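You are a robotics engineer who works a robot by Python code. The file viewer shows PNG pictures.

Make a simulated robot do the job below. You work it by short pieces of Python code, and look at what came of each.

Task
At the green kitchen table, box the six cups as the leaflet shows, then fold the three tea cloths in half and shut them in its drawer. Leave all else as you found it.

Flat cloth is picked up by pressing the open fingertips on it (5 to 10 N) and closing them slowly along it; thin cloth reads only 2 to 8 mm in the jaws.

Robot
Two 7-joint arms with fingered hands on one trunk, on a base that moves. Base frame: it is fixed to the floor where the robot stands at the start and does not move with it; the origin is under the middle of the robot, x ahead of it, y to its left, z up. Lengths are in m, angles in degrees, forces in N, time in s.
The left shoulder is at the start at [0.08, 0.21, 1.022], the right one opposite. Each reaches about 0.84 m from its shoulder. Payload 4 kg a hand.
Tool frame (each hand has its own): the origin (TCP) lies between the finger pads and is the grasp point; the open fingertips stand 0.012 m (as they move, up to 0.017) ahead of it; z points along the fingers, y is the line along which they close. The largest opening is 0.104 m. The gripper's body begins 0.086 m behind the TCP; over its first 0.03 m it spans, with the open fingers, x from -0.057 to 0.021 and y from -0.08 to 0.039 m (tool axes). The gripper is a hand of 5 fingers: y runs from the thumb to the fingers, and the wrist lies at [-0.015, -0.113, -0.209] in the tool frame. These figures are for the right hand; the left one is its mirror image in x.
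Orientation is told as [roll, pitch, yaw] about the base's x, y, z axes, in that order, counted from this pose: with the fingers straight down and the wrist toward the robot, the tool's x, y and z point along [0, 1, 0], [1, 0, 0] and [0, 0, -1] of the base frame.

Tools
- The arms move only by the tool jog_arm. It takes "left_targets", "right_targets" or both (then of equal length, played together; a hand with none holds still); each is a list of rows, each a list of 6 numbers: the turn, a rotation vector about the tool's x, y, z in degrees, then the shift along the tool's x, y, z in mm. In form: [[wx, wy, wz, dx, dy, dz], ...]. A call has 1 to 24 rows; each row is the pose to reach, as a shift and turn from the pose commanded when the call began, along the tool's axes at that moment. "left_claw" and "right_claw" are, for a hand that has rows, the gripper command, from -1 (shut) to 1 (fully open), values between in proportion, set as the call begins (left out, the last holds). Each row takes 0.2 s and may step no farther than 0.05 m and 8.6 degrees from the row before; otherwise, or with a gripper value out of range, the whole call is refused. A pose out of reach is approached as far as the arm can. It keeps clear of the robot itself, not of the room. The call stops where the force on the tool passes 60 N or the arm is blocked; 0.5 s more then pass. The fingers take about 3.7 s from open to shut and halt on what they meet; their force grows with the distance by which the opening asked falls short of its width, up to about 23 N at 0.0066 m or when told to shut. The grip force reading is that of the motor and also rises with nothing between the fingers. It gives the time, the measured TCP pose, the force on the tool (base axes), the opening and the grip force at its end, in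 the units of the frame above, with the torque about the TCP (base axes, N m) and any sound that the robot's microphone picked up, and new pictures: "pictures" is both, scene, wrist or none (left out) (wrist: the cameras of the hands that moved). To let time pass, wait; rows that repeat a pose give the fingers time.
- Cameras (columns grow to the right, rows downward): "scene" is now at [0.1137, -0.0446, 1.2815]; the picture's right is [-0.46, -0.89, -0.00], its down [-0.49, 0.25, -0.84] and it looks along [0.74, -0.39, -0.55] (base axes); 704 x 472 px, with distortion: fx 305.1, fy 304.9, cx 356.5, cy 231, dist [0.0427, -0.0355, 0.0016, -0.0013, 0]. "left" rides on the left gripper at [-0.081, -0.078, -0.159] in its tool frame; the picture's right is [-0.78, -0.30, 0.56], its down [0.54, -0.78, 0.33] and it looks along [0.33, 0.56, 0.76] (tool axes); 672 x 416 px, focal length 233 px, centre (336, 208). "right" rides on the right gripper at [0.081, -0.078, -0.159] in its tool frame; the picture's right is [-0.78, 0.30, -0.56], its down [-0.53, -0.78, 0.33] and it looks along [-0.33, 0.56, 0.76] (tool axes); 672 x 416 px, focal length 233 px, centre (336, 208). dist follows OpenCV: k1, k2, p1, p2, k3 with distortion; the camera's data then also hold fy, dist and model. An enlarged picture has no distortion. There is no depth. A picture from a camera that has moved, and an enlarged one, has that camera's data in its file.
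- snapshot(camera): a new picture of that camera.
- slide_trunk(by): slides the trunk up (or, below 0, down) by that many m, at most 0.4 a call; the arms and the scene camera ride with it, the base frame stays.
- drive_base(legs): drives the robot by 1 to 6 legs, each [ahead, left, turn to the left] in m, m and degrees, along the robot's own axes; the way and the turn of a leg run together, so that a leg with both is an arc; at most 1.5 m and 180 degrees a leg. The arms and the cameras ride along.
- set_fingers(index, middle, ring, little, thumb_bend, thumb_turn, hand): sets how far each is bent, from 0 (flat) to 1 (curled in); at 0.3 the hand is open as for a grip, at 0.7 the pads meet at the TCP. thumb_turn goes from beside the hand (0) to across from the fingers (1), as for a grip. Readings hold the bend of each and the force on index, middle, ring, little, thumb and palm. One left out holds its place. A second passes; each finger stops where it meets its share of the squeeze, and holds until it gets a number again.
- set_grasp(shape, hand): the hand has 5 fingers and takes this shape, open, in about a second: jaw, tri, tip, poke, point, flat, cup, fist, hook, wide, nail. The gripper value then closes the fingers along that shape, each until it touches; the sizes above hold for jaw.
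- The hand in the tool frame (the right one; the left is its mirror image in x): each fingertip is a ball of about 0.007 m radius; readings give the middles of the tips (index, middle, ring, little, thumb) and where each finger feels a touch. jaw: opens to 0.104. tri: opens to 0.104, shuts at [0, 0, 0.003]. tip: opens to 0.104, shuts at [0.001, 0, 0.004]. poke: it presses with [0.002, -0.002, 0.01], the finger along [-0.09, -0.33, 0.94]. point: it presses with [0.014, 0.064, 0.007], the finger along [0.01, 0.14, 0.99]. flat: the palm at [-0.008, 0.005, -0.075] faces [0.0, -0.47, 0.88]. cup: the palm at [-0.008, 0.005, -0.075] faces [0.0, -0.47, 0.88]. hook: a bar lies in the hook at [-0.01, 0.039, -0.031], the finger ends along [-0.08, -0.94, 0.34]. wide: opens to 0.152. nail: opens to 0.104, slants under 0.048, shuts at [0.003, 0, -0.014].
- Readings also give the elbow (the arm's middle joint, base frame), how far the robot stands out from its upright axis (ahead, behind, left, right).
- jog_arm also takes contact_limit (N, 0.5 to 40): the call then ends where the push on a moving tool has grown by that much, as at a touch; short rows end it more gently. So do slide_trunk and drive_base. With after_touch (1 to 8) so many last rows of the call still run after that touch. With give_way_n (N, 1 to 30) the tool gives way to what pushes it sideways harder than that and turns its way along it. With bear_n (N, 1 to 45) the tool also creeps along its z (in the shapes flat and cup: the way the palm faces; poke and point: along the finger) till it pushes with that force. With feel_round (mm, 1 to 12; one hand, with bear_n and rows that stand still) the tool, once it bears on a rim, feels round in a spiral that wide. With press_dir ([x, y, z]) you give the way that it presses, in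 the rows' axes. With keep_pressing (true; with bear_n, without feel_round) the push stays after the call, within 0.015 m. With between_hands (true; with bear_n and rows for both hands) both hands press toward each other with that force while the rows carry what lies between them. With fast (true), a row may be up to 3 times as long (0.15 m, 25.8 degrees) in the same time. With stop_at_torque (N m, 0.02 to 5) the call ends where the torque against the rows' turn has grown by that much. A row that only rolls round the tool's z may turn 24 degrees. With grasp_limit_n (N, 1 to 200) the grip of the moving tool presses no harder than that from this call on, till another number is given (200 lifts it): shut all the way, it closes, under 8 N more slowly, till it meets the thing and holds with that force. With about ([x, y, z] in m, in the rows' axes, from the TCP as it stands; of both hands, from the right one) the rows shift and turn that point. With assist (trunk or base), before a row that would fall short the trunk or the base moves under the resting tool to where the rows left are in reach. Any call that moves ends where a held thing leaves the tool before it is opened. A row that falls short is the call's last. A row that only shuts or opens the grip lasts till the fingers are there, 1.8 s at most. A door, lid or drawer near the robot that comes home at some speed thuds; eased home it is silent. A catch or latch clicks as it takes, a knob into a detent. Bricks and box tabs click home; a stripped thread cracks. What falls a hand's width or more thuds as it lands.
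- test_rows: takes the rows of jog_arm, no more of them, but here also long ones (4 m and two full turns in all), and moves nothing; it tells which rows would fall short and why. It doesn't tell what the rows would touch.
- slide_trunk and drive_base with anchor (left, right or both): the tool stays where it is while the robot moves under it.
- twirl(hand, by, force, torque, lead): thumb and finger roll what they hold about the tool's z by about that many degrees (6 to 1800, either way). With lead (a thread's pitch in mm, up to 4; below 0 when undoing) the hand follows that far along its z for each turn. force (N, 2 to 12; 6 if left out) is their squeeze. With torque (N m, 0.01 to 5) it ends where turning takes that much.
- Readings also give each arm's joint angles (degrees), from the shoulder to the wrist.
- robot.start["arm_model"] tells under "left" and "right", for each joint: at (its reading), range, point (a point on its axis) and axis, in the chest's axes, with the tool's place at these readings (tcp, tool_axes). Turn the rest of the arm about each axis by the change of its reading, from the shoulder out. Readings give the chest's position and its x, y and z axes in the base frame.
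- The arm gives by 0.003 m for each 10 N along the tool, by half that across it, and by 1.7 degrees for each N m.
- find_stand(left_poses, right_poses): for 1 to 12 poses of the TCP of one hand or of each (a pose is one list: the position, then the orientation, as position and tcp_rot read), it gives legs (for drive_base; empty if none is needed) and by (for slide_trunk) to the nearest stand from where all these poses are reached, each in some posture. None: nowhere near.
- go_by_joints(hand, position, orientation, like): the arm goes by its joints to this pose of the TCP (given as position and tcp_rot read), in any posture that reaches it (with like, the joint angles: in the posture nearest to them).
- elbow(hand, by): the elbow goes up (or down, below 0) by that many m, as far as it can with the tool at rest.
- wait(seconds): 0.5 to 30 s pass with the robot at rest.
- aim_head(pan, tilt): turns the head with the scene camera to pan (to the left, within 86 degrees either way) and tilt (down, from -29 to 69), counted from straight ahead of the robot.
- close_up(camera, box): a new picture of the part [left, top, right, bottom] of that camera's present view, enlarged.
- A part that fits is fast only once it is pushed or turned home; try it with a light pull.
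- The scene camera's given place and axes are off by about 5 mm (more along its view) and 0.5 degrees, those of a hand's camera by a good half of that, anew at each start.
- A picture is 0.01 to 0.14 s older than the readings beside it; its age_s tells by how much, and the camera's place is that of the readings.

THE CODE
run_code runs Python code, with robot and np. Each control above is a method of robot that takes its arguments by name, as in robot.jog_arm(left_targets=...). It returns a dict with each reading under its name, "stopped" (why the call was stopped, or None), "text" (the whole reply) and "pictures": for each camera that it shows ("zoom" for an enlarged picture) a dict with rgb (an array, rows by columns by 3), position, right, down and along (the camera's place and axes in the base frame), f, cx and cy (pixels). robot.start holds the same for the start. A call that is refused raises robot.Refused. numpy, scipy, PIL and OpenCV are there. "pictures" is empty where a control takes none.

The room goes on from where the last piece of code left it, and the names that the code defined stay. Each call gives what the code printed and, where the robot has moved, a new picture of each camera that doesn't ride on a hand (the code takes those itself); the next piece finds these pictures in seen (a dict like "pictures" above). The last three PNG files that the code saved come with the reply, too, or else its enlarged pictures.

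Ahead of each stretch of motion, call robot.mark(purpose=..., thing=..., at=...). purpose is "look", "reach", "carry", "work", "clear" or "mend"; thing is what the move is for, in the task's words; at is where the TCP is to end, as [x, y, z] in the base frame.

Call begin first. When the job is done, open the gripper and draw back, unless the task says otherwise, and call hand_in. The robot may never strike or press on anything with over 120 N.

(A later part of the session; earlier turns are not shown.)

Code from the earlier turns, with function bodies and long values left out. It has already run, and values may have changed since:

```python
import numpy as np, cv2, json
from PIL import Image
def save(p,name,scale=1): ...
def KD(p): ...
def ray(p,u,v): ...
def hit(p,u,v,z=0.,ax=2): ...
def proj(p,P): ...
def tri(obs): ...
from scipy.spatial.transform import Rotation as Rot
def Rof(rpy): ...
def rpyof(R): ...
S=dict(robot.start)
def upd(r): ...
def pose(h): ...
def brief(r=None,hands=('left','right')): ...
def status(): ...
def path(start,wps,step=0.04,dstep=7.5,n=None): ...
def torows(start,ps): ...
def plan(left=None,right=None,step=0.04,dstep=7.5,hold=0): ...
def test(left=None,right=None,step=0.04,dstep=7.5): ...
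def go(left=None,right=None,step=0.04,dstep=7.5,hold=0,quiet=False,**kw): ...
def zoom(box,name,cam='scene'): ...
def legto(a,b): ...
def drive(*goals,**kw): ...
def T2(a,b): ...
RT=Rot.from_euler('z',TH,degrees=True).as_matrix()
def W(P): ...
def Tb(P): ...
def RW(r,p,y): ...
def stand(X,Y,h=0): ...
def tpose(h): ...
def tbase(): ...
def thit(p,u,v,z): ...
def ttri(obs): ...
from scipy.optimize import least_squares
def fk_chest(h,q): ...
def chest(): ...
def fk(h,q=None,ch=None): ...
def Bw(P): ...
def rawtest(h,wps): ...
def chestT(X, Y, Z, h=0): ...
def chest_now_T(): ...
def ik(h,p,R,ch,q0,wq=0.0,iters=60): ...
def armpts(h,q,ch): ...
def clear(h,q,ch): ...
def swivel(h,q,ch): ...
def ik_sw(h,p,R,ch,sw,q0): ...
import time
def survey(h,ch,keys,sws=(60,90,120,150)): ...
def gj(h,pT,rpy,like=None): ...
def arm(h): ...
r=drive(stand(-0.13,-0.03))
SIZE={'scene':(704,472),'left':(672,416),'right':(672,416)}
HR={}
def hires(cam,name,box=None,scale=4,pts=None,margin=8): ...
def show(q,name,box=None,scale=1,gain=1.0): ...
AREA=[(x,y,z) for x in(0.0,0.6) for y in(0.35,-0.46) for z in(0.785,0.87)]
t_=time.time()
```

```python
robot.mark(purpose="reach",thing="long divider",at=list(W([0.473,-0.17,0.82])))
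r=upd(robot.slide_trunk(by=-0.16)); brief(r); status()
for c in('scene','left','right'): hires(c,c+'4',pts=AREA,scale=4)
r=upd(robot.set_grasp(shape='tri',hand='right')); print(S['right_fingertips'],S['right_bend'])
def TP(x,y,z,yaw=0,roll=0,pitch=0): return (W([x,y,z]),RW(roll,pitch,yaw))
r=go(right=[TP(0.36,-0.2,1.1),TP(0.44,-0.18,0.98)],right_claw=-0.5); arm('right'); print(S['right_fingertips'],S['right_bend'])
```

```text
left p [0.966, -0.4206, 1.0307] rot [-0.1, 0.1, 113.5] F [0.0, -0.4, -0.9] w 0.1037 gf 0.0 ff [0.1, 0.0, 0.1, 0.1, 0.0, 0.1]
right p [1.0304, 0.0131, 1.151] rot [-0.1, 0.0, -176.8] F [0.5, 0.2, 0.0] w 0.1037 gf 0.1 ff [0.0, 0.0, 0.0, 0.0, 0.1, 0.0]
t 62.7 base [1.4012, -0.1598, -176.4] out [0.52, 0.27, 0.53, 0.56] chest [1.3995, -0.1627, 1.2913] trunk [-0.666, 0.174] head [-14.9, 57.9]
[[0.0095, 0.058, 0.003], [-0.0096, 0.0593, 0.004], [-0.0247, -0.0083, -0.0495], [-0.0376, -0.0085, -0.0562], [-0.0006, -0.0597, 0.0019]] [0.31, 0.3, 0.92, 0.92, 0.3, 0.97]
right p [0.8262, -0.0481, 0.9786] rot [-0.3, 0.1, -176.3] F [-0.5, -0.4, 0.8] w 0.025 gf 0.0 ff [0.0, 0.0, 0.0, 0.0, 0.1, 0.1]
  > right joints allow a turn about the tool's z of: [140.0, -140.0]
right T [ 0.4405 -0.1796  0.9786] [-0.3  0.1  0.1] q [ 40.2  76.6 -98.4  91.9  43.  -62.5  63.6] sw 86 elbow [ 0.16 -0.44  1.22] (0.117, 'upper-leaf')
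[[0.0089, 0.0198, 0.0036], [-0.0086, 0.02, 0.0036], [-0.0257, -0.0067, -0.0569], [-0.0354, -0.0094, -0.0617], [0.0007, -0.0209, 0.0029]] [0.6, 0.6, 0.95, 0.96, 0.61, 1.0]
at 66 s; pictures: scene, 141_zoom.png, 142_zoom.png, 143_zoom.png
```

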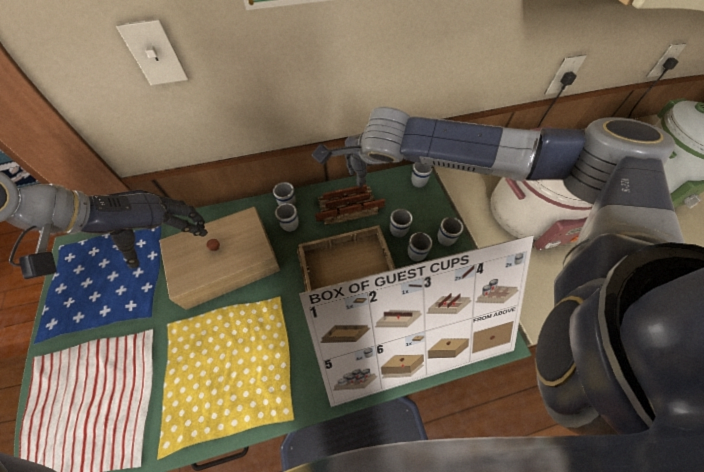

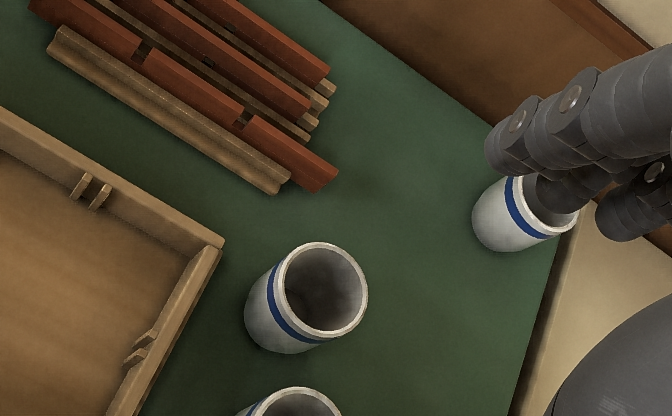

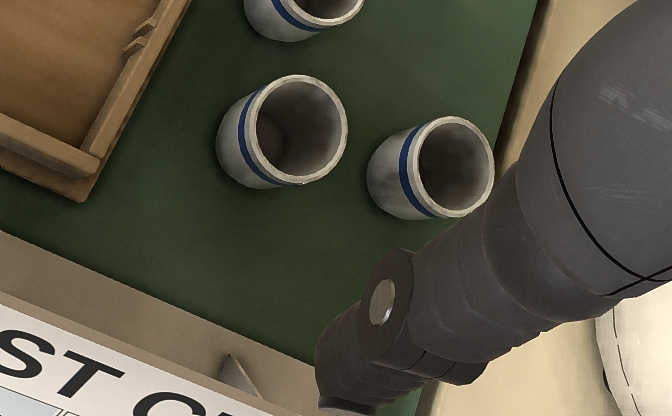

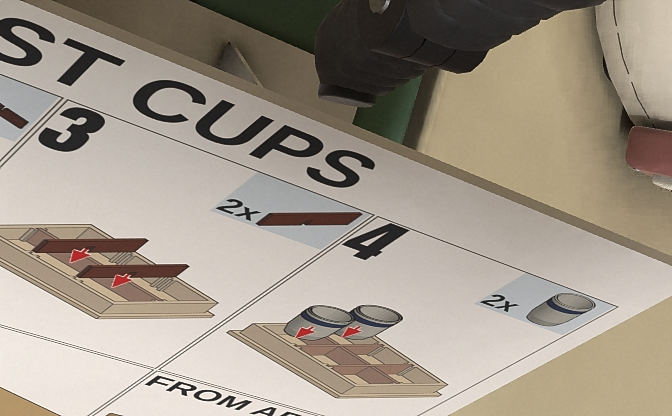

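```python
hires('right','right5',pts=AREA,scale=4)
CAL={c:np.zeros(6) for c in SIZE}
def camT(q,cal=None):
    """corrected camera centre and axes (rows) in the table frame"""
    c=(cal or CAL)[q['cam']]
    A=np.array([q['right'],q['down'],q['along']]); u,_,vt=np.linalg.svd(A); A=u@vt
    C=np.array(q['position'])+c[3:]@A
    A=Rot.from_rotvec(c[:3]).as_matrix()@A
    if 'adj' in q and cal is None:
        C=C+q['adj'][3:]@A; A=Rot.from_rotvec(q['adj'][:3]).as_matrix()@A
    return Tb(C),A@RT
def pj(q,P,cam=None):
    C,A=cam or camT(q); Q=(np.atleast_2d(np.array(P,float))-C)@A.T
    return np.stack([q['f']*Q[:,0]/Q[:,2]+q['cx'],q['f']*Q[:,1]/Q[:,2]+q['cy']],1)
def rayT(q,u,v):
    C,A=camT(q); d=np.array([(u-q['cx'])/q['f'],(v-q['cy'])/q['f'],1])@A; return C,d/np.linalg.norm(d)
def hitT(q,u,v,z,ax=2):
    o,d=rayT(q,u,v); return o+d*(z-o[ax])/d[ax]
def triT(obs):
    A=np.zeros((3,3));b=np.zeros(3);R=[]
    for q,u,v in obs:
        o,d=rayT(q,u,v);M=np.eye(3)-np.outer(d,d);A+=M;b+=M@o;R.append((o,M))
    X=np.linalg.solve(A,b); return X,np.round([float(np.linalg.norm(M@(X-o))) for o,M in R],4)
def ortho(q,z,X0,X1,Y0,Y1,res,grid=None,gain=1.3):
    xs=np.arange(X1,X0,-res); ys=np.arange(Y1,Y0,-res)
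    XX,YY=np.meshgrid(xs,ys,indexing='ij'); P=np.stack([XX,YY,np.full_like(XX,z)],-1).reshape(-1,3)
    uv=pj(q,P).astype(np.float32).reshape(len(xs),len(ys),2)
    im=cv2.remap(q['rgb'],uv[...,0],uv[...,1],cv2.INTER_CUBIC)
    im=(255*(im/255.)**(1/gain)).astype(np.uint8)
    if grid:
        ov=im.copy()
        for x in np.arange(np.ceil(X0/grid)*grid,X1,grid):
            i=int(round((X1-x)/res)); cv2.line(ov,(0,i),(im.shape[1],i),(0,255,255),1)
        for y in np.arange(np.ceil(Y0/grid)*grid,Y1,grid):
            j=int(round((Y1-y)/res)); cv2.line(ov,(j,0),(j,im.shape[0]),(0,255,255),1)
        im=cv2.addWeighted(im,0.7,ov,0.3,0)
        for x in np.arange(np.ceil(X0/grid)*grid,X1,grid): cv2.putText(im,'%d'%round(x*1000),(2,int((X1-x)/res)-2),0,0.4,(255,255,0),1)
        for y in np.arange(np.ceil(Y0/grid)*grid,Y1,grid): cv2.putText(im,'%d'%round(y*1000),(int((Y1-y)/res)+2,12),0,0.4,(255,255,0),1)
    return im
ims=[ortho(HR[n],0.828,0.2,0.6,-0.45,0.1,0.0008,0.05) for n in('scene3','scene4','left3','left4','right4','right5')]
show(np.vstack([np.hstack(ims[i:i+2]) for i in(0,2,4)]),'ortho')
show(HR['right5'],'r5',scale=0.7,gain=1.3)
```

```text
at 66 s; pictures: ortho.png, r5.png
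```

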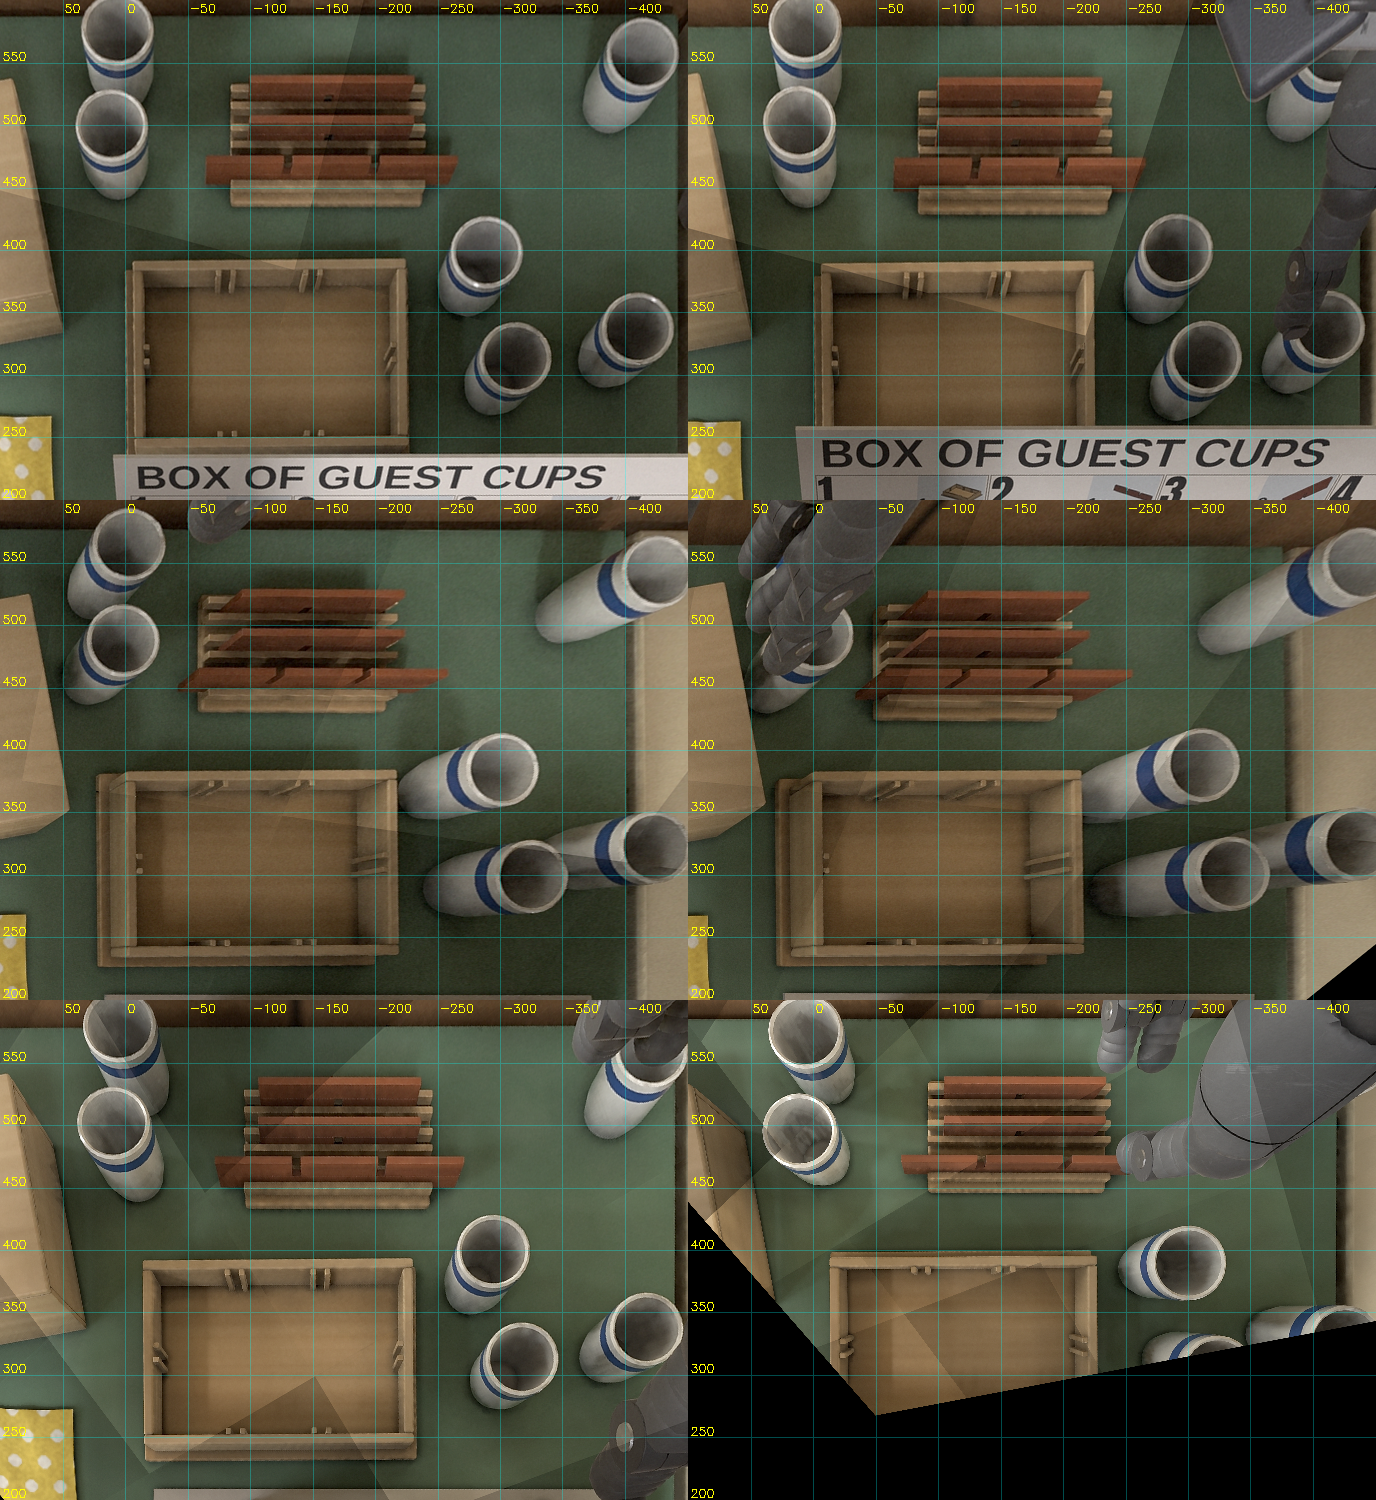

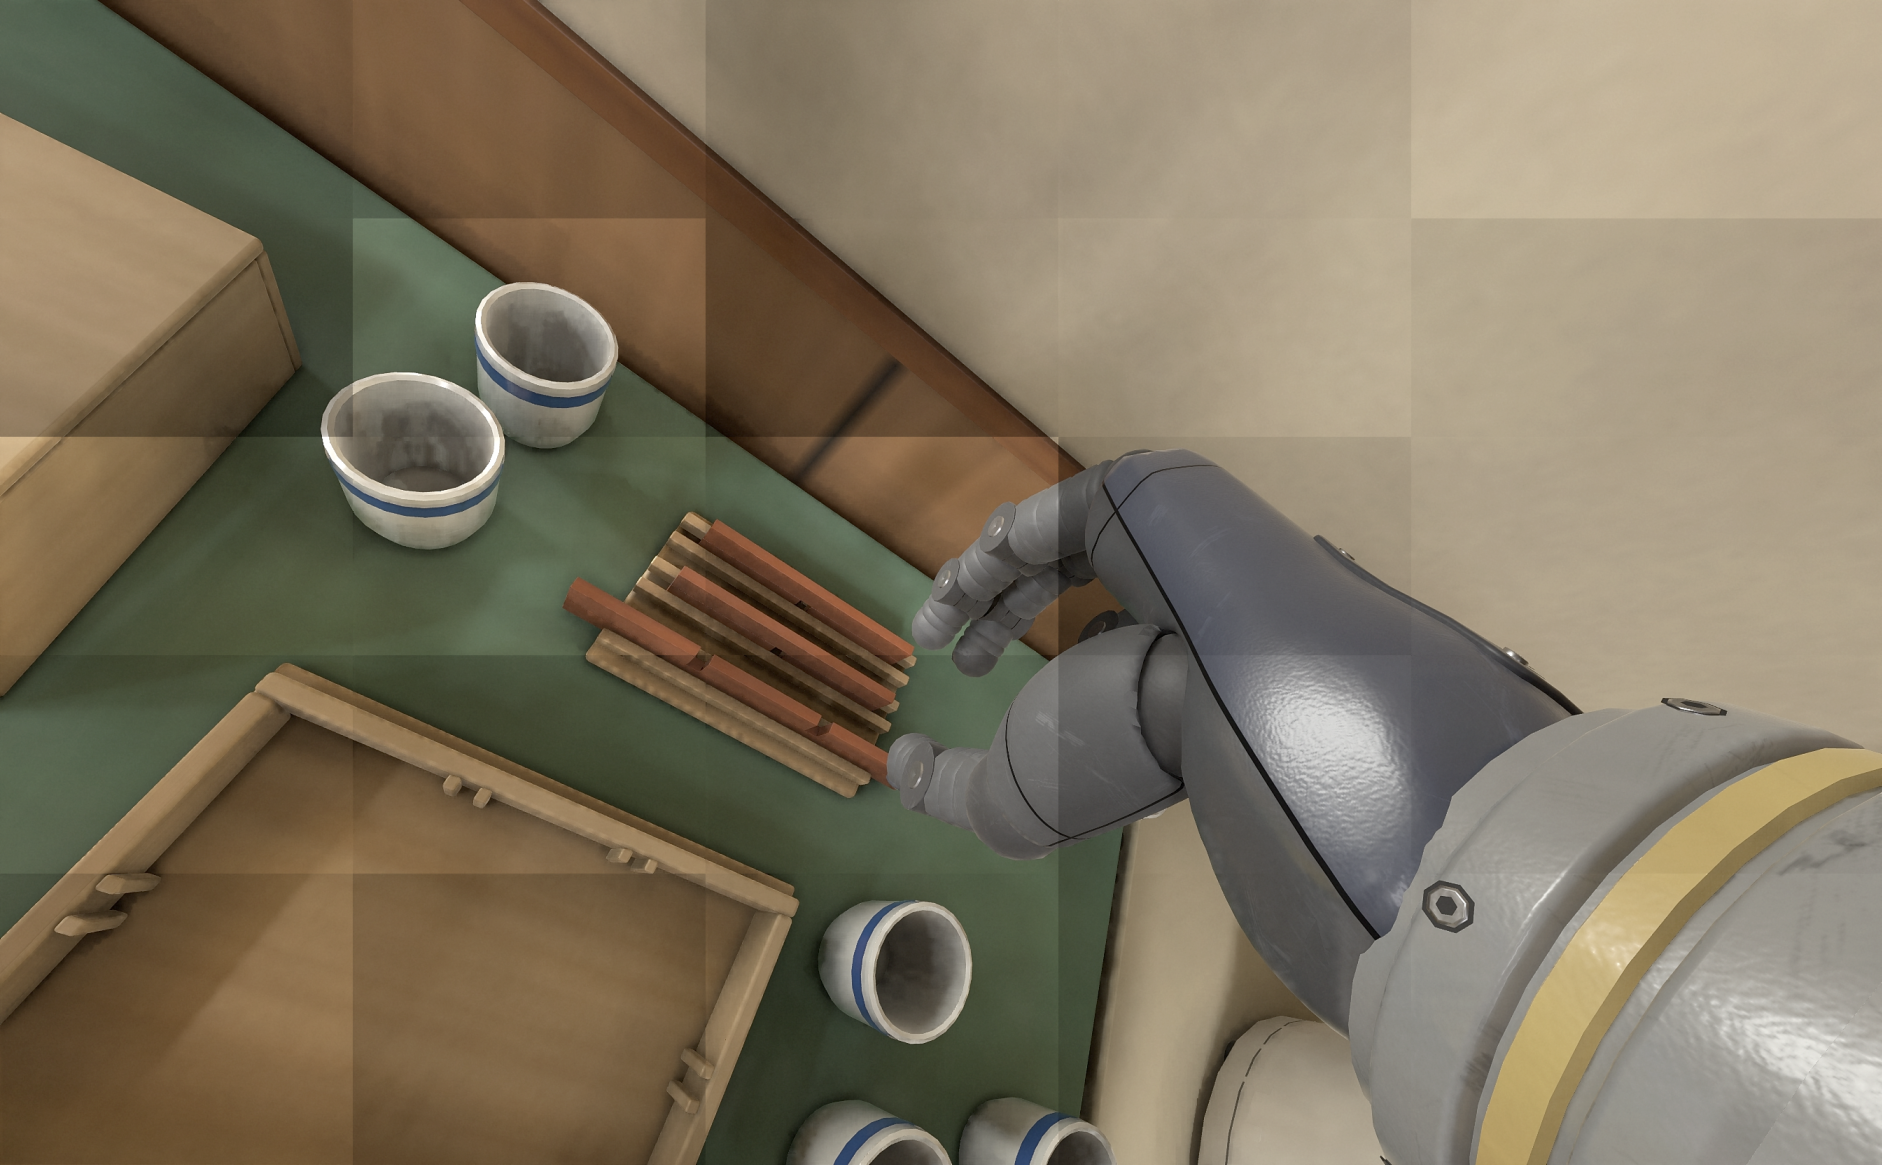

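```python
from scipy.ndimage import map_coordinates, gaussian_filter, label, center_of_mass
def gray(q):
    if 'g' not in q: q['g']=gaussian_filter(q['rgb'].astype(np.float32).min(2),0.8)
    return q['g']
def samp(q,P,img=None):
    P=np.array(P,float); uv=pj(q,P.reshape(-1,3)); return map_coordinates(gray(q) if img is None else img,[uv[:,1],uv[:,0]],order=1,cval=np.nan).reshape(P.shape[:-1])
def findrim(q,c,z,search=0.016,rr=(0.025,0.029)):
    """centre of the white rim ring on plane z"""
    a=np.linspace(0,2*np.pi,72,endpoint=False); U=np.stack([np.cos(a),np.sin(a),0*a],1)
    def score(cs):
        cs=np.array(cs)[:,None,:]; rm=(rr[0]+rr[1])/2
        m=samp(q,cs+U*rm); i=samp(q,cs+U*(rr[0]-0.0015)); o=samp(q,cs+U*(rr[1]+0.0015))
        s=np.clip(np.log((m+5)/(i+5)),-0.1,0.25)+np.clip(np.log((m+5)/(o+5)),-0.1,0.25)
        return np.nan_to_num(s).mean(1)
    g=np.arange(-search,search+1e-9,0.001); cs=np.array([[c[0]+x,c[1]+y,z] for x in g for y in g]); sc=score(cs); c0=cs[sc.argmax()]
    # refine on the inner edge of the rim
    for it in range(3):
        rs=np.arange(rr[0]-0.0025,rr[0]+0.0025,0.0001); V=samp(q,c0+U[:,None,:]*rs[None,:,None])
        G=np.nan_to_num(np.gradient(np.log(V+5),axis=1)); k=G.argmax(1); w=G.max(1); re=rs[k]
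        ok=w>0.25*np.median(w)
        f=least_squares(lambda x:(re-(x[0]*U[:,0]+x[1]*U[:,1]+x[2]))[ok],[0,0,rr[0]],loss='cauchy',f_scale=0.0002)
        c0=c0+np.array([f.x[0],f.x[1],0])
    return c0,sc.max(),f.x[2],np.median(np.abs(f.fun))
CUPS={'A':(0.56,0.0),'B':(0.484,0.005),'C':(0.54,-0.40),'D':(0.382,-0.287),'E':(0.30,-0.303),'F':(0.322,-0.388)}
OBS=[]
for k,c in CUPS.items():
    for n,q in HR.items():
        c0,sc,ri,e=findrim(q,c,0.853,0.02,(0.0235,0.0275)); good=sc>0.25 and e<0.00025
        print(k,n,c0[:2],'sc %.2f ri %.4f e %.5f'%(sc,ri,e),good)
        if good: OBS.append((n,'cup'+k,*pj(q,c0)[0]))
```

```text
A scene3 [0.5595 0.0049] sc 0.49 ri 0.0239 e 0.00017 True
A left3 [0.5488 0.009 ] sc 0.47 ri 0.0237 e 0.00019 True
A right3 [ 0.56   -0.0032] sc 0.50 ri 0.0239 e 0.00030 False
A scene4 [0.5581 0.0048] sc 0.48 ri 0.0240 e 0.00024 True
A left4 [0.547 0.019] sc 0.10 ri 0.0234 e 0.00102 False
A right4 [ 0.5579 -0.0029] sc 0.49 ri 0.0239 e 0.00015 True
A right5 [ 0.5581 -0.0021] sc 0.50 ri 0.0238 e 0.00013 True
B scene3 [0.4848 0.0094] sc 0.49 ri 0.0239 e 0.00019 True
B left3 [0.4754 0.0135] sc 0.50 ri 0.0238 e 0.00015 True
B right3 [0.486  0.0015] sc 0.50 ri 0.0239 e 0.00019 True
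B scene4 [0.4833 0.0092] sc 0.48 ri 0.0239 e 0.00015 True
B left4 [0.4741 0.0137] sc 0.25 ri 0.0228 e 0.00034 False
B right4 [0.4842 0.0016] sc 0.50 ri 0.0238 e 0.00013 True
B right5 [0.4849 0.0023] sc 0.50 ri 0.0238 e 0.00009 True
C scene3 [ 0.5408 -0.4034] sc 0.44 ri 0.0238 e 0.00022 True
C left3 [ 0.5281 -0.3938] sc 0.43 ri 0.0234 e 0.00032 False
C right3 [ 0.5407 -0.4087] sc 0.46 ri 0.0239 e 0.00015 True
C scene4 [ 0.5206 -0.3947] sc 0.17 ri 0.0218 e 0.00077 False
C left4 [ 0.5267 -0.3899] sc 0.45 ri 0.0228 e 0.00041 False
C right4 [ 0.5388 -0.4071] sc 0.25 ri 0.0238 e 0.00028 False
C right5 [ 0.5342 -0.4017] sc 0.11 ri 0.0227 e 0.00117 False
D scene3 [ 0.3863 -0.2822] sc 0.50 ri 0.0238 e 0.00020 True
D left3 [ 0.3769 -0.2755] sc 0.48 ri 0.0236 e 0.00019 True
D right3 [ 0.3878 -0.288 ] sc 0.50 ri 0.0239 e 0.00015 True
D scene4 [ 0.3848 -0.2821] sc 0.48 ri 0.0239 e 0.00017 True
D left4 [ 0.377  -0.2731] sc 0.43 ri 0.0235 e 0.00034 False
D right4 [ 0.3866 -0.2867] sc 0.49 ri 0.0238 e 0.00014 True
D right5 [ 0.3877 -0.2839] sc 0.49 ri 0.0238 e 0.00006 True
E scene3 [ 0.3041 -0.3043] sc 0.49 ri 0.0238 e 0.00016 True
E left3 [ 0.2955 -0.2978] sc 0.45 ri 0.0236 e 0.00022 True
E right3 [ 0.3061 -0.3097] sc 0.50 ri 0.0239 e 0.00012 True
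E scene4 [ 0.3025 -0.3041] sc 0.49 ri 0.0237 e 0.00014 True
E left4 [ 0.2958 -0.2955] sc 0.44 ri 0.0235 e 0.00023 True
E right4 [ 0.3049 -0.3084] sc 0.50 ri 0.0238 e 0.00010 True
E right5 [ 0.3071 -0.3053] sc 0.13 ri 0.0237 e 0.00005 False
F scene3 [ 0.3269 -0.3992] sc 0.50 ri 0.0238 e 0.00019 True
F left3 [ 0.3178 -0.3919] sc 0.34 ri 0.0235 e 0.00028 False
F right3 [ 0.3286 -0.4045] sc 0.50 ri 0.0238 e 0.00011 True
F scene4 [ 0.3253 -0.3992] sc 0.35 ri 0.0238 e 0.00016 True
F left4 [ 0.3181 -0.3886] sc 0.35 ri 0.0234 e 0.00039 False
F right4 [ 0.3276 -0.4029] sc 0.49 ri 0.0238 e 0.00013 True
F right5 [ 0.329  -0.3993] sc 0.15 ri 0.0239 e 0.00005 False
at 66 s; pictures: none, as the robot has not moved
```

```python
def dots(q,z=0.788):
    X0,X1,Y0,Y1,res=0.0,0.30,0.04,0.35,0.0005
    im=ortho(q,z,X0,X1,Y0,Y1,res,gain=1).astype(np.float32)
    s=im[...,2]/(im[...,0]+5); yel=(s<0.55)&(im[...,0]>1.05*im[...,1]*0.95)&(im[...,0]>70)
    wh=(s>0.62)&(im[...,0]>90)&(im[...,0]>im[...,1]*0.98)
    L,n=label(wh); out=[]
    for i in range(1,n+1):
        m=L==i; A=m.sum()
        if not 150<A<700: continue
        ring=cv2.dilate(m.astype(np.uint8),np.ones((11,11)))>cv2.dilate(m.astype(np.uint8),np.ones((5,5)))
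        if yel[ring].mean()<0.95: continue
        i_,j_=center_of_mass(m); out.append([X1-i_*res,Y1-j_*res,z])
    return np.array(out).reshape(-1,3)
DOT={n:dots(q) for n,q in HR.items()}; print({n:len(d) for n,d in DOT.items()})
ref=DOT['scene3']; DOBS=[]
for n,d in DOT.items():
    if len(d)==0: continue
    off=np.array({'s':[0,0,0],'l':[-0.007,0.002,0],'r':[0.002,-0.008,0]}[n[0]]); dd=[]
    for p_ in d:
        k=np.linalg.norm(ref+off-p_,axis=1).argmin()
        if np.linalg.norm(ref[k]+off-p_)<0.008: DOBS.append((n,'dot%d'%k,*pj(HR[n],p_)[0])); dd.append(p_-ref[k])
    print(n,len(dd),np.mean(dd,0),np.std(dd,0))
from scipy.sparse import lil_matrix
def BA(obs,verbose=True,sv=(0.0015,0.0006),extra=None):
    cnt={}
    for o in obs: cnt.setdefault(o[1],set()).add(o[0])
    obs=[o for o in obs if len(cnt[o[1]])>=2]
    fs=sorted({o[1] for o in obs}); vs=sorted({o[0] for o in obs}); cams=['scene','left','right']
    P0=np.array([triT([(HR[o[0]],o[2],o[3]) for o in obs if o[1]==f])[0] for f in fs])
    for i,f in enumerate(fs):
        if not 0.7<P0[i,2]<1.1:
            o=[o for o in obs if o[1]==f][0]; P0[i]=hitT(HR[o[0]],o[2],o[3],0.8)
    byv={v:(np.array([fs.index(o[1]) for o in obs if o[0]==v]),np.array([o[2:4] for o in obs if o[0]==v])) for v in vs}
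    cupi=[i for i,f in enumerate(fs) if f.startswith('cup') and len(f)==4]; doti=[i for i,f in enumerate(fs) if f.startswith('dot')]
    nv=len(vs)
    def un(x): return {c:x[6*i:6*i+6] for i,c in enumerate(cams)},x[18:18+6*nv].reshape(nv,6),x[18+6*nv:].reshape(-1,3)
    def res(x,det=False):
        cal,adj,P=un(x); out=[]; D={}
        for v,a in zip(vs,adj):
            q=HR[v]; C,A=camT(q,cal); C=C+a[3:]@A; A=Rot.from_rotvec(a[:3]).as_matrix()@A
            e=pj(q,P[byv[v][0]],(C,A))-byv[v][1]; D[v]=e; e=e/0.6; out.append((e/np.sqrt(1+np.abs(e)/3)).ravel())
            out.append(a/np.array([sv[0]]*3+[sv[1]]*3))
        for c in cams: out.append(cal[c]/np.array([0.009]*3+[0.005]*3 if c=='scene' else [0.005]*3+[0.003]*3))
        if cupi: out.append((P[cupi,2]-P[cupi,2].mean())/0.0003)
        if doti: out.append((P[doti,2]-P[doti,2].mean())/0.003)
        if extra: out.append(extra(cal,dict(zip(fs,P))))
        return D if det else np.concatenate(out)
    x0=np.concatenate([np.concatenate([CAL[c] for c in cams]),np.zeros(6*nv),P0.ravel()])
    r=least_squares(res,x0,x_scale=0.001,max_nfev=15)
    cal,adj,P=un(r.x); cov=np.linalg.inv(r.jac.T@r.jac); sd=np.sqrt(np.diag(cov))
    for i,c in enumerate(cams):
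        CAL[c]=cal[c].copy()
        if verbose: print(c,np.degrees(cal[c][:3]).round(2),(cal[c][3:]*1000).round(1),'+-',np.degrees(sd[6*i:6*i+3]).round(2),(sd[6*i+3:6*i+6]*1000).round(1))
    D=res(r.x,True)
    for v,a in zip(vs,adj):
        HR[v]['adj']=a.copy()
        if verbose: print(v,len(D[v]),'rms %.2f'%np.sqrt((D[v]**2).mean()),np.degrees(a[:3]).round(2),(a[3:]*1000).round(1))
    return dict(zip(fs,P)),dict(zip(fs,sd[18+6*nv:].reshape(-1,3)))
DOBS=[o for o in DOBS if int(o[1][3:])%3==0]
t_=time.time(); PT,SD=BA(OBS+DOBS); print(time.time()-t_)
for k in PT:
    if k.startswith('cup'): print(k,PT[k],SD[k])
print(np.mean([PT[k] for k in PT if k.startswith('dot')],0))
```

```text
{'scene3': 105, 'left3': 101, 'right3': 31, 'scene4': 105, 'left4': 85, 'right4': 10, 'right5': 0}
scene3 105 [0. 0. 0.] [0. 0. 0.]
left3 101 [-0.0083  0.0034  0.    ] [0.0005 0.0005 0.    ]
right3 31 [ 0.0033 -0.0076  0.    ] [0.0003 0.0004 0.    ]
scene4 105 [-0.0013 -0.0001  0.    ] [0.0001 0.0001 0.    ]
left4 85 [-0.0074  0.003   0.    ] [0.0004 0.0005 0.    ]
right4 10 [ 0.0022 -0.0072  0.    ] [0.0002 0.0003 0.    ]
scene [ 0.4  -0.1  -0.06] [ 0.  -3.   1.2] +- [0.15 0.13 0.16] [2.3 2.4 2.2]
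left [-0.09  0.35  0.01] [-0.8 -0.6  3.5] +- [0.12 0.16 0.15] [2.1 2.1 2. ]
right [ 0.04  0.33 -0.01] [-1.7  0.8 -4. ] +- [0.14 0.14 0.16] [2.1 2.1 2. ]
left3 38 rms 0.09 [-0.01  0.01 -0.01] [0.  0.1 0.1]
left4 31 rms 0.07 [-0.    0.02  0.01] [-0.1 -0.1  0. ]
right3 18 rms 0.08 [0.   0.01 0.  ] [-0.  0. -0.]
right4 10 rms 0.09 [ 0.    0.01 -0.  ] [ 0.1  0.  -0.2]
right5 3 rms 0.05 [-0.    0.01  0.  ] [-0.1 -0.   0.1]
scene3 41 rms 0.08 [ 0.01 -0.01 -0.  ] [ 0. -0. -0.]
scene4 40 rms 0.10 [0. 0. 0.] [-0. -0.  0.]
0.7959380149841309
cupA [0.5575 0.0037 0.8486] [0.0024 0.0023 0.0023]
cupB [0.4831 0.0083 0.8486] [0.0023 0.0022 0.0023]
cupC [ 0.5377 -0.4048  0.8486] [0.0028 0.0025 0.0023]
cupD [ 0.3841 -0.2836  0.8486] [0.0024 0.0023 0.0023]
cupE [ 0.3017 -0.3057  0.8486] [0.0024 0.0023 0.0023]
cupF [ 0.3245 -0.401   0.8486] [0.0026 0.0024 0.0023]
[0.1528 0.1907 0.7867]
at 66 s; pictures: none, as the robot has not moved
```

```python
def tipsT(h,q=None):
    p,R=pose(h); return np.array([Tb(p+R@np.array(t)) for t in S[h+'_fingertips']])
def overlay(q,name,box=None,scale=1,lines=(),balls=(),gain=1.3,ret=False):
    im=q['rgb']; box=box or [0,0,im.shape[1],im.shape[0]]
    box=[max(0,int(box[0])),max(0,int(box[1])),min(im.shape[1],int(box[2])),min(im.shape[0],int(box[3]))]
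    im=im[box[1]:box[3],box[0]:box[2]]; im=(255*(im/255.)**(1/gain)).astype(np.uint8)
    im=np.ascontiguousarray(cv2.resize(im,None,fx=scale,fy=scale,interpolation=cv2.INTER_CUBIC if scale>=1 else cv2.INTER_AREA))
    def px(P): return np.round(((pj(q,P)-box[:2]+0.5)*scale-0.5)*16).astype(np.int32)
    for l in lines:
        col=(0,255,255)
        if isinstance(l,tuple): l,col=l
        cv2.polylines(im,[px(l)],False,col,1,cv2.LINE_AA,4)
    C,A=camT(q)
    for c,r_ in balls:
        d=(c-C)/np.linalg.norm(c-C); e1=np.cross(d,[0,0,1.]); e1/=np.linalg.norm(e1); e2=np.cross(d,e1); a=np.linspace(0,2*np.pi,40)
        cv2.polylines(im,[px(c+r_*(np.outer(np.cos(a),e1)+np.outer(np.sin(a),e2)))],False,(0,255,0),1,cv2.LINE_AA,4)
    if ret: return im
    Image.fromarray(im).save(name+'.png')
overlay(HR['right5'],'tips',[1220,780,1520,1220],3,balls=[(t,0.007) for t in tipsT('right')[[0,1,4]]])
show(ortho(HR['right5'],0.825,0.43,0.56,-0.28,-0.05,0.00017,0.01),'o5')
show(ortho(HR['right4'],0.825,0.43,0.56,-0.28,-0.05,0.00017,0.01),'o4')
```

```text
at 66 s; pictures: tips.png, o5.png, o4.png
```

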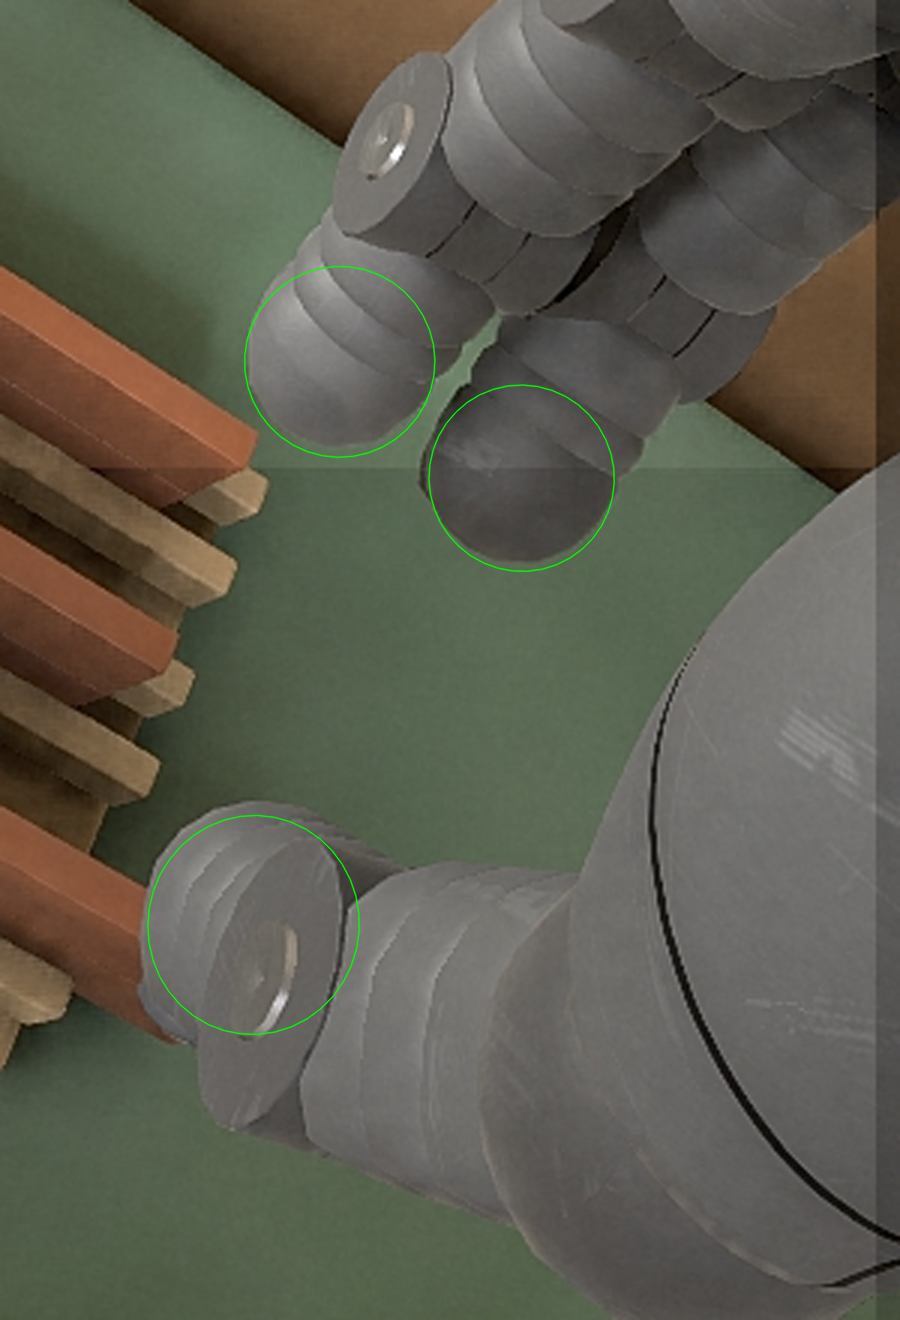

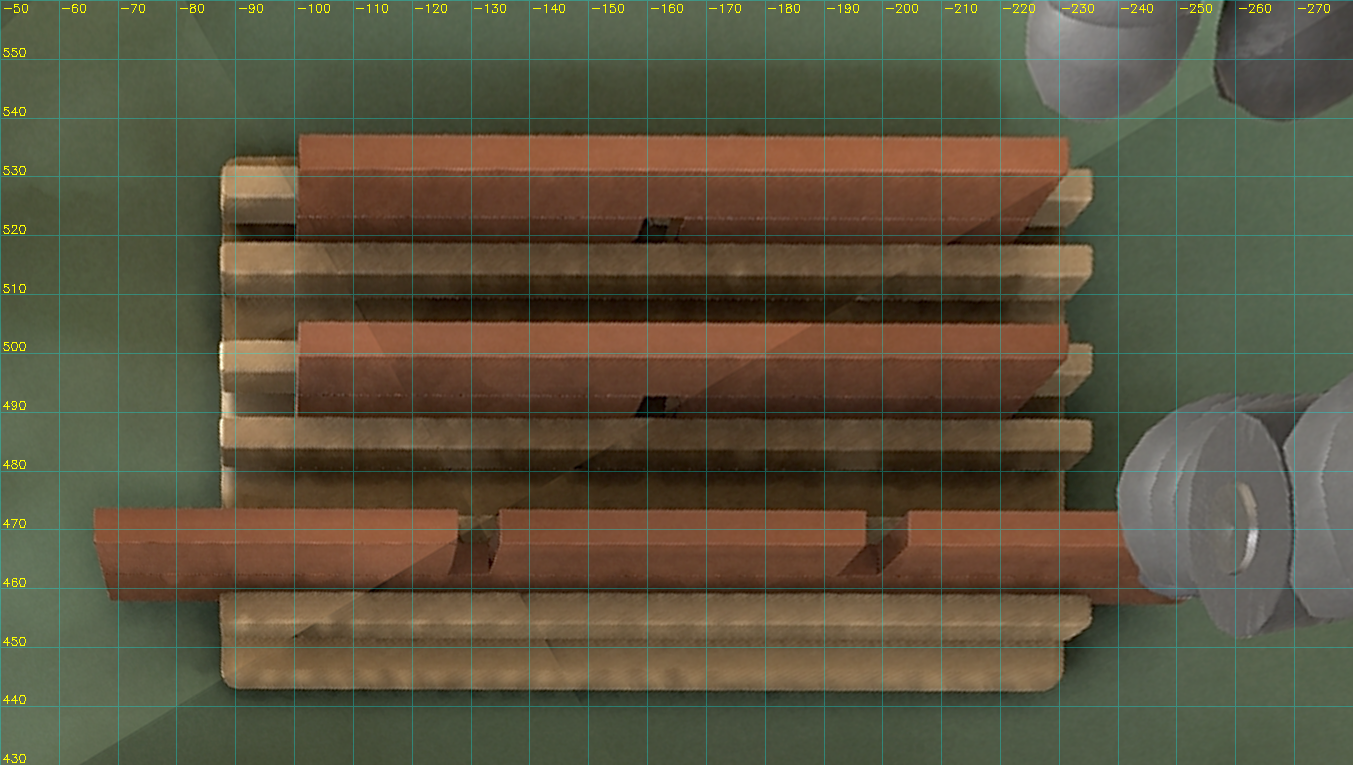

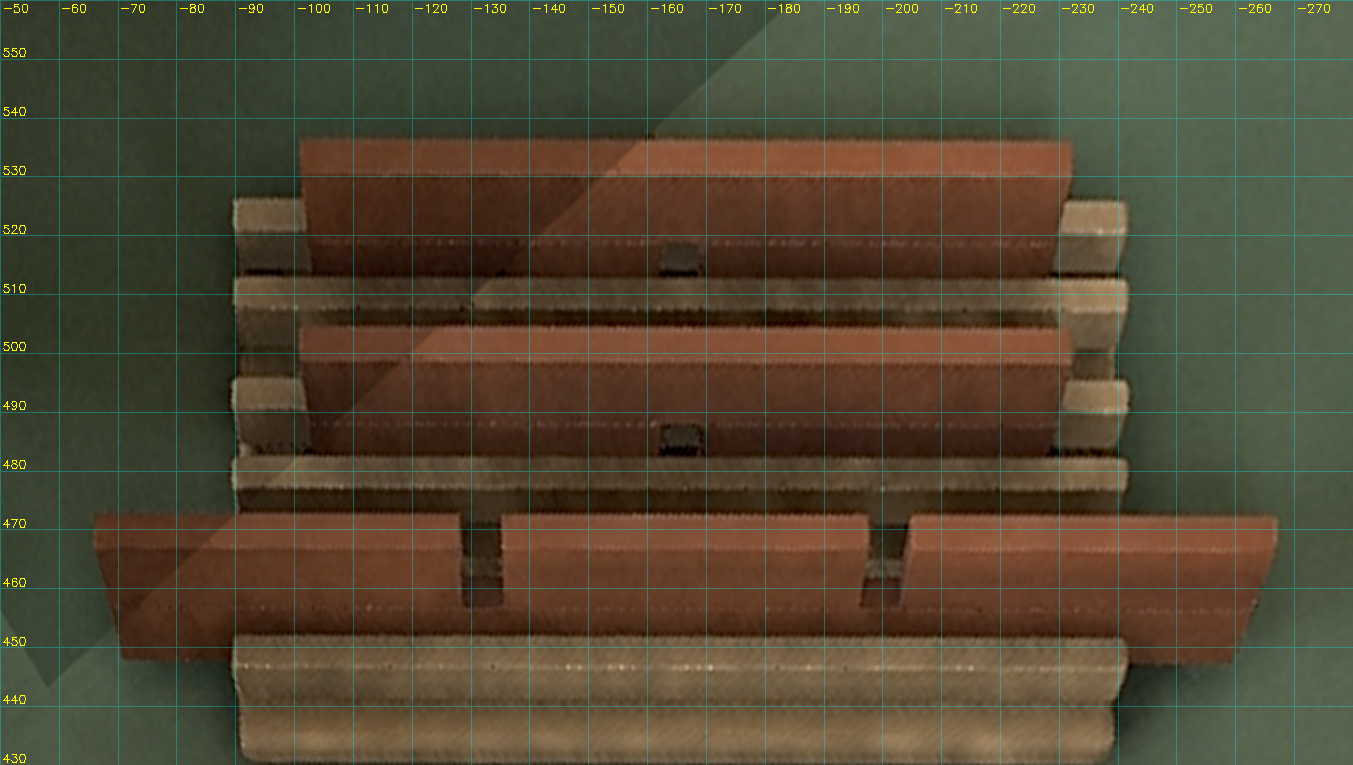

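```python
def claw(w): return float(np.clip(-1+2*w/0.104,-1,1))
r=upd(robot.elbow(hand='right',by=0.1)); arm('right')
r=go(right=[TP(0.470,-0.168,0.90),TP(0.472,-0.167,0.85)],right_claw=claw(0.017),step=0.03); arm('right'); print(S['right_fingertips'])
RACK=[(x,y,z) for x in(0.36,0.6) for y in(0.05,-0.33) for z in(0.8,0.85)]
q=hires('right','right6',pts=RACK,scale=4)
show(ortho(q,0.8226,0.43,0.56,-0.28,-0.05,0.00017,0.01),'o6')
overlay(q,'tips',None,0.7,balls=[(t,0.007) for t in tipsT('right')[[0,1,4]]])
```

```text
right T [ 0.4399 -0.1791  0.98  ] [-0.2 -0.1  0. ] q [  34.3   95.7 -117.3   92.2   53.   -47.7   80. ] sw 114 elbow [ 0.19 -0.42  1.33] (0.148, 'wrist-leaf')
right p [0.796, -0.0607, 0.85] rot [0.3, 0.0, -176.4] F [0.1, -0.4, 0.7] w 0.0173 gf 0.1 ff [0.1, 0.0, 0.0, 0.0, 0.0, 0.0]
  > right joints allow a turn about the tool's z of: [90.0, -20.0]
right T [ 0.4714 -0.1689  0.85  ] [0.3 0.  0. ] q [  25.7   76.8 -123.1   70.3   40.3  -38.2   83. ] sw 111 elbow [ 0.21 -0.38  1.23] (0.102, 'fore-leaf')
[[0.0088, 0.0154, 0.0044], [-0.0098, 0.0143, 0.0041], [-0.0252, -0.0072, -0.0556], [-0.0366, -0.0074, -0.062], [-0.0003, -0.0167, 0.0028]]
at 69 s; pictures: scene, o6.png, tips.png
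```

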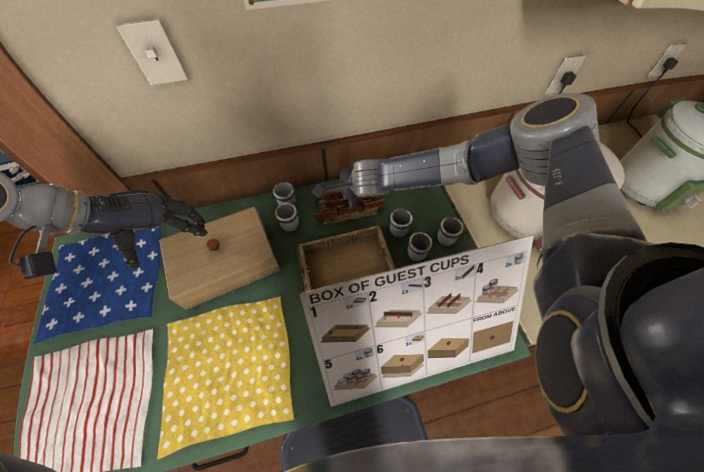

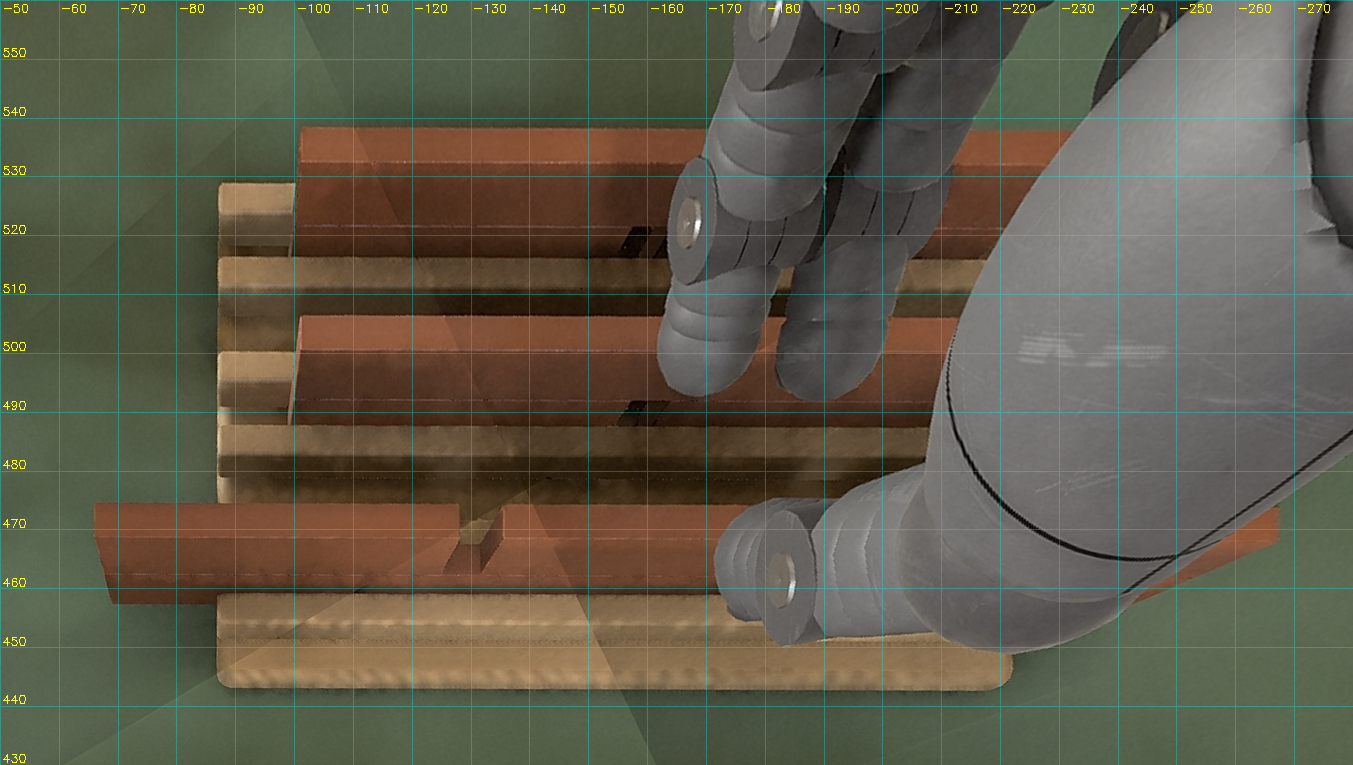

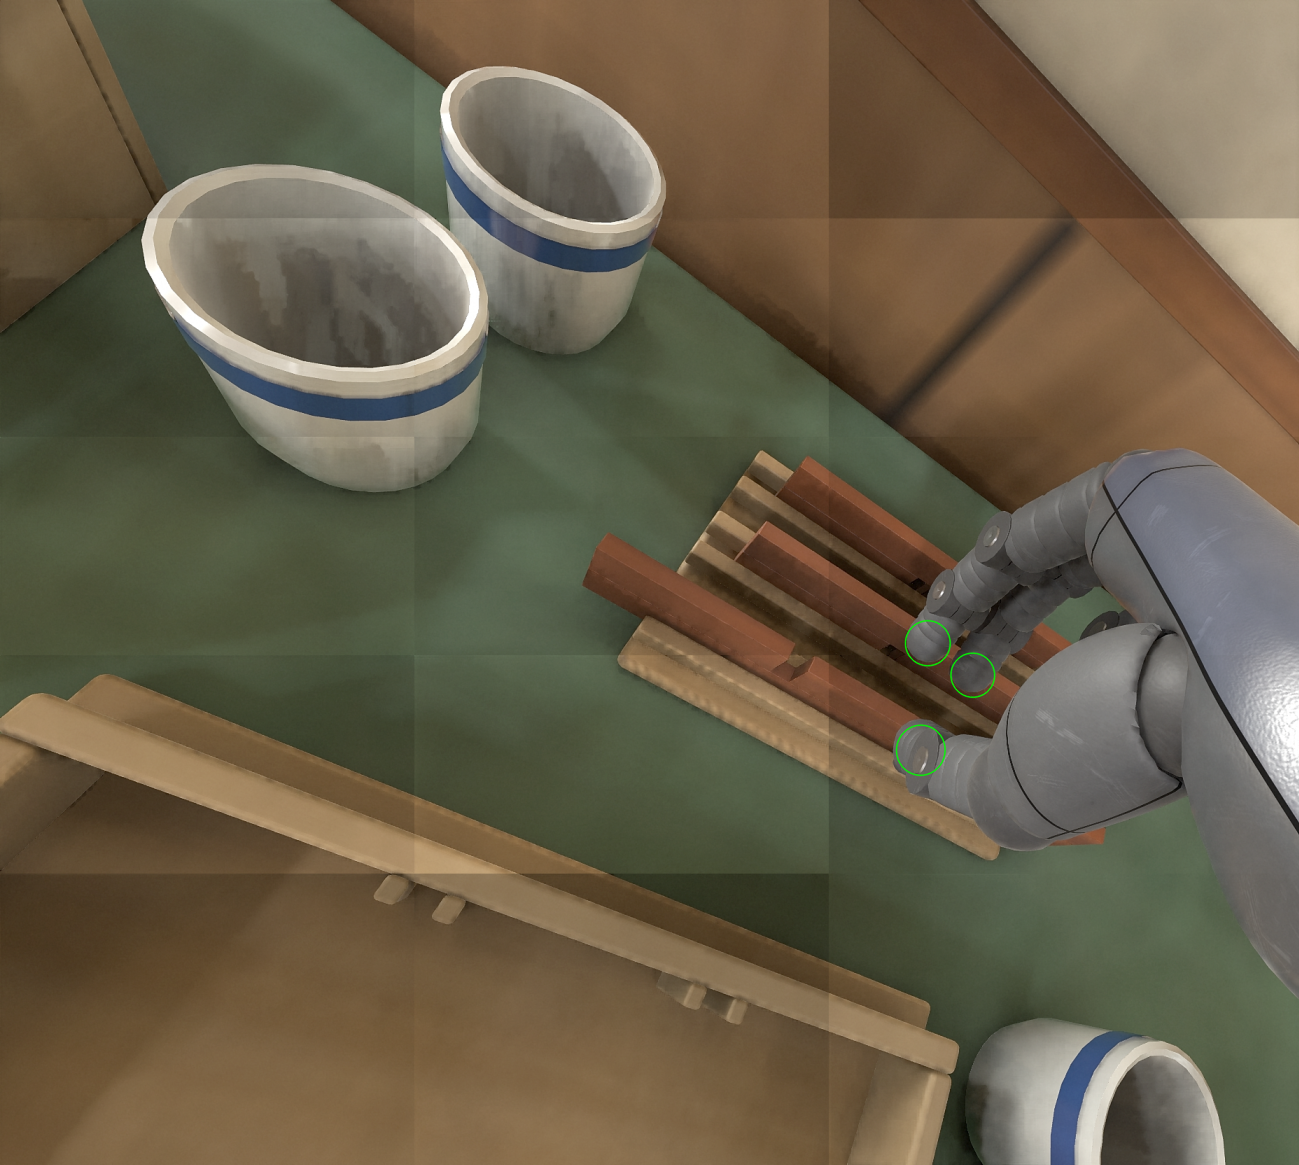

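```python
r=go(right=[TP(0.4725,-0.1665,0.8172)],step=0.012,contact_limit=8); arm('right')
def grip(h,c,n=3,**kw):
    r=upd(robot.jog_arm(**{h+'_targets':[[0,0,0,0,0,0]]*n,h+'_claw':c},**kw)); brief(r,(h,)); return r
if not r['stopped']:
    r=grip('right',-1,2); arm('right'); print(S['right_fingertips'])
    q=hires('right','right7',pts=RACK,scale=4); show(ortho(q,0.8226,0.43,0.56,-0.28,-0.05,0.00017,0.01),'o7')
```

```text
STOPPED: stopped in row 3 (right hand): the force on the tool changed by as much as was asked; the commanded pose now lies on the row's line, as far along as the tool got
right p [0.7936, -0.0621, 0.8222] rot [-0.5, -0.6, -176.4] F [1.0, 0.6, 2.8] w 0.018 gf 0.1 ff [0.0, 3.7, 0.0, 0.0, 0.0, 0.0]
  > right_touch: [-, [-0.008, 0.0308, 0.0016], -, -, -]
  > right joints allow a turn about the tool's z of: [90.0, -20.0]
  > stopped in row 3 (right hand): the force on the tool changed by as much as was asked; the commanded pose now lies on the row's line, as far along as the tool got
right T [ 0.4739 -0.1677  0.8222] [-0.5 -0.6  0. ] q [  24.    72.1 -122.8   65.2   36.   -37.    83.9] sw 109 elbow [ 0.21 -0.37  1.21] (0.085, 'fore-leaf')
at 71 s; pictures: scene
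```

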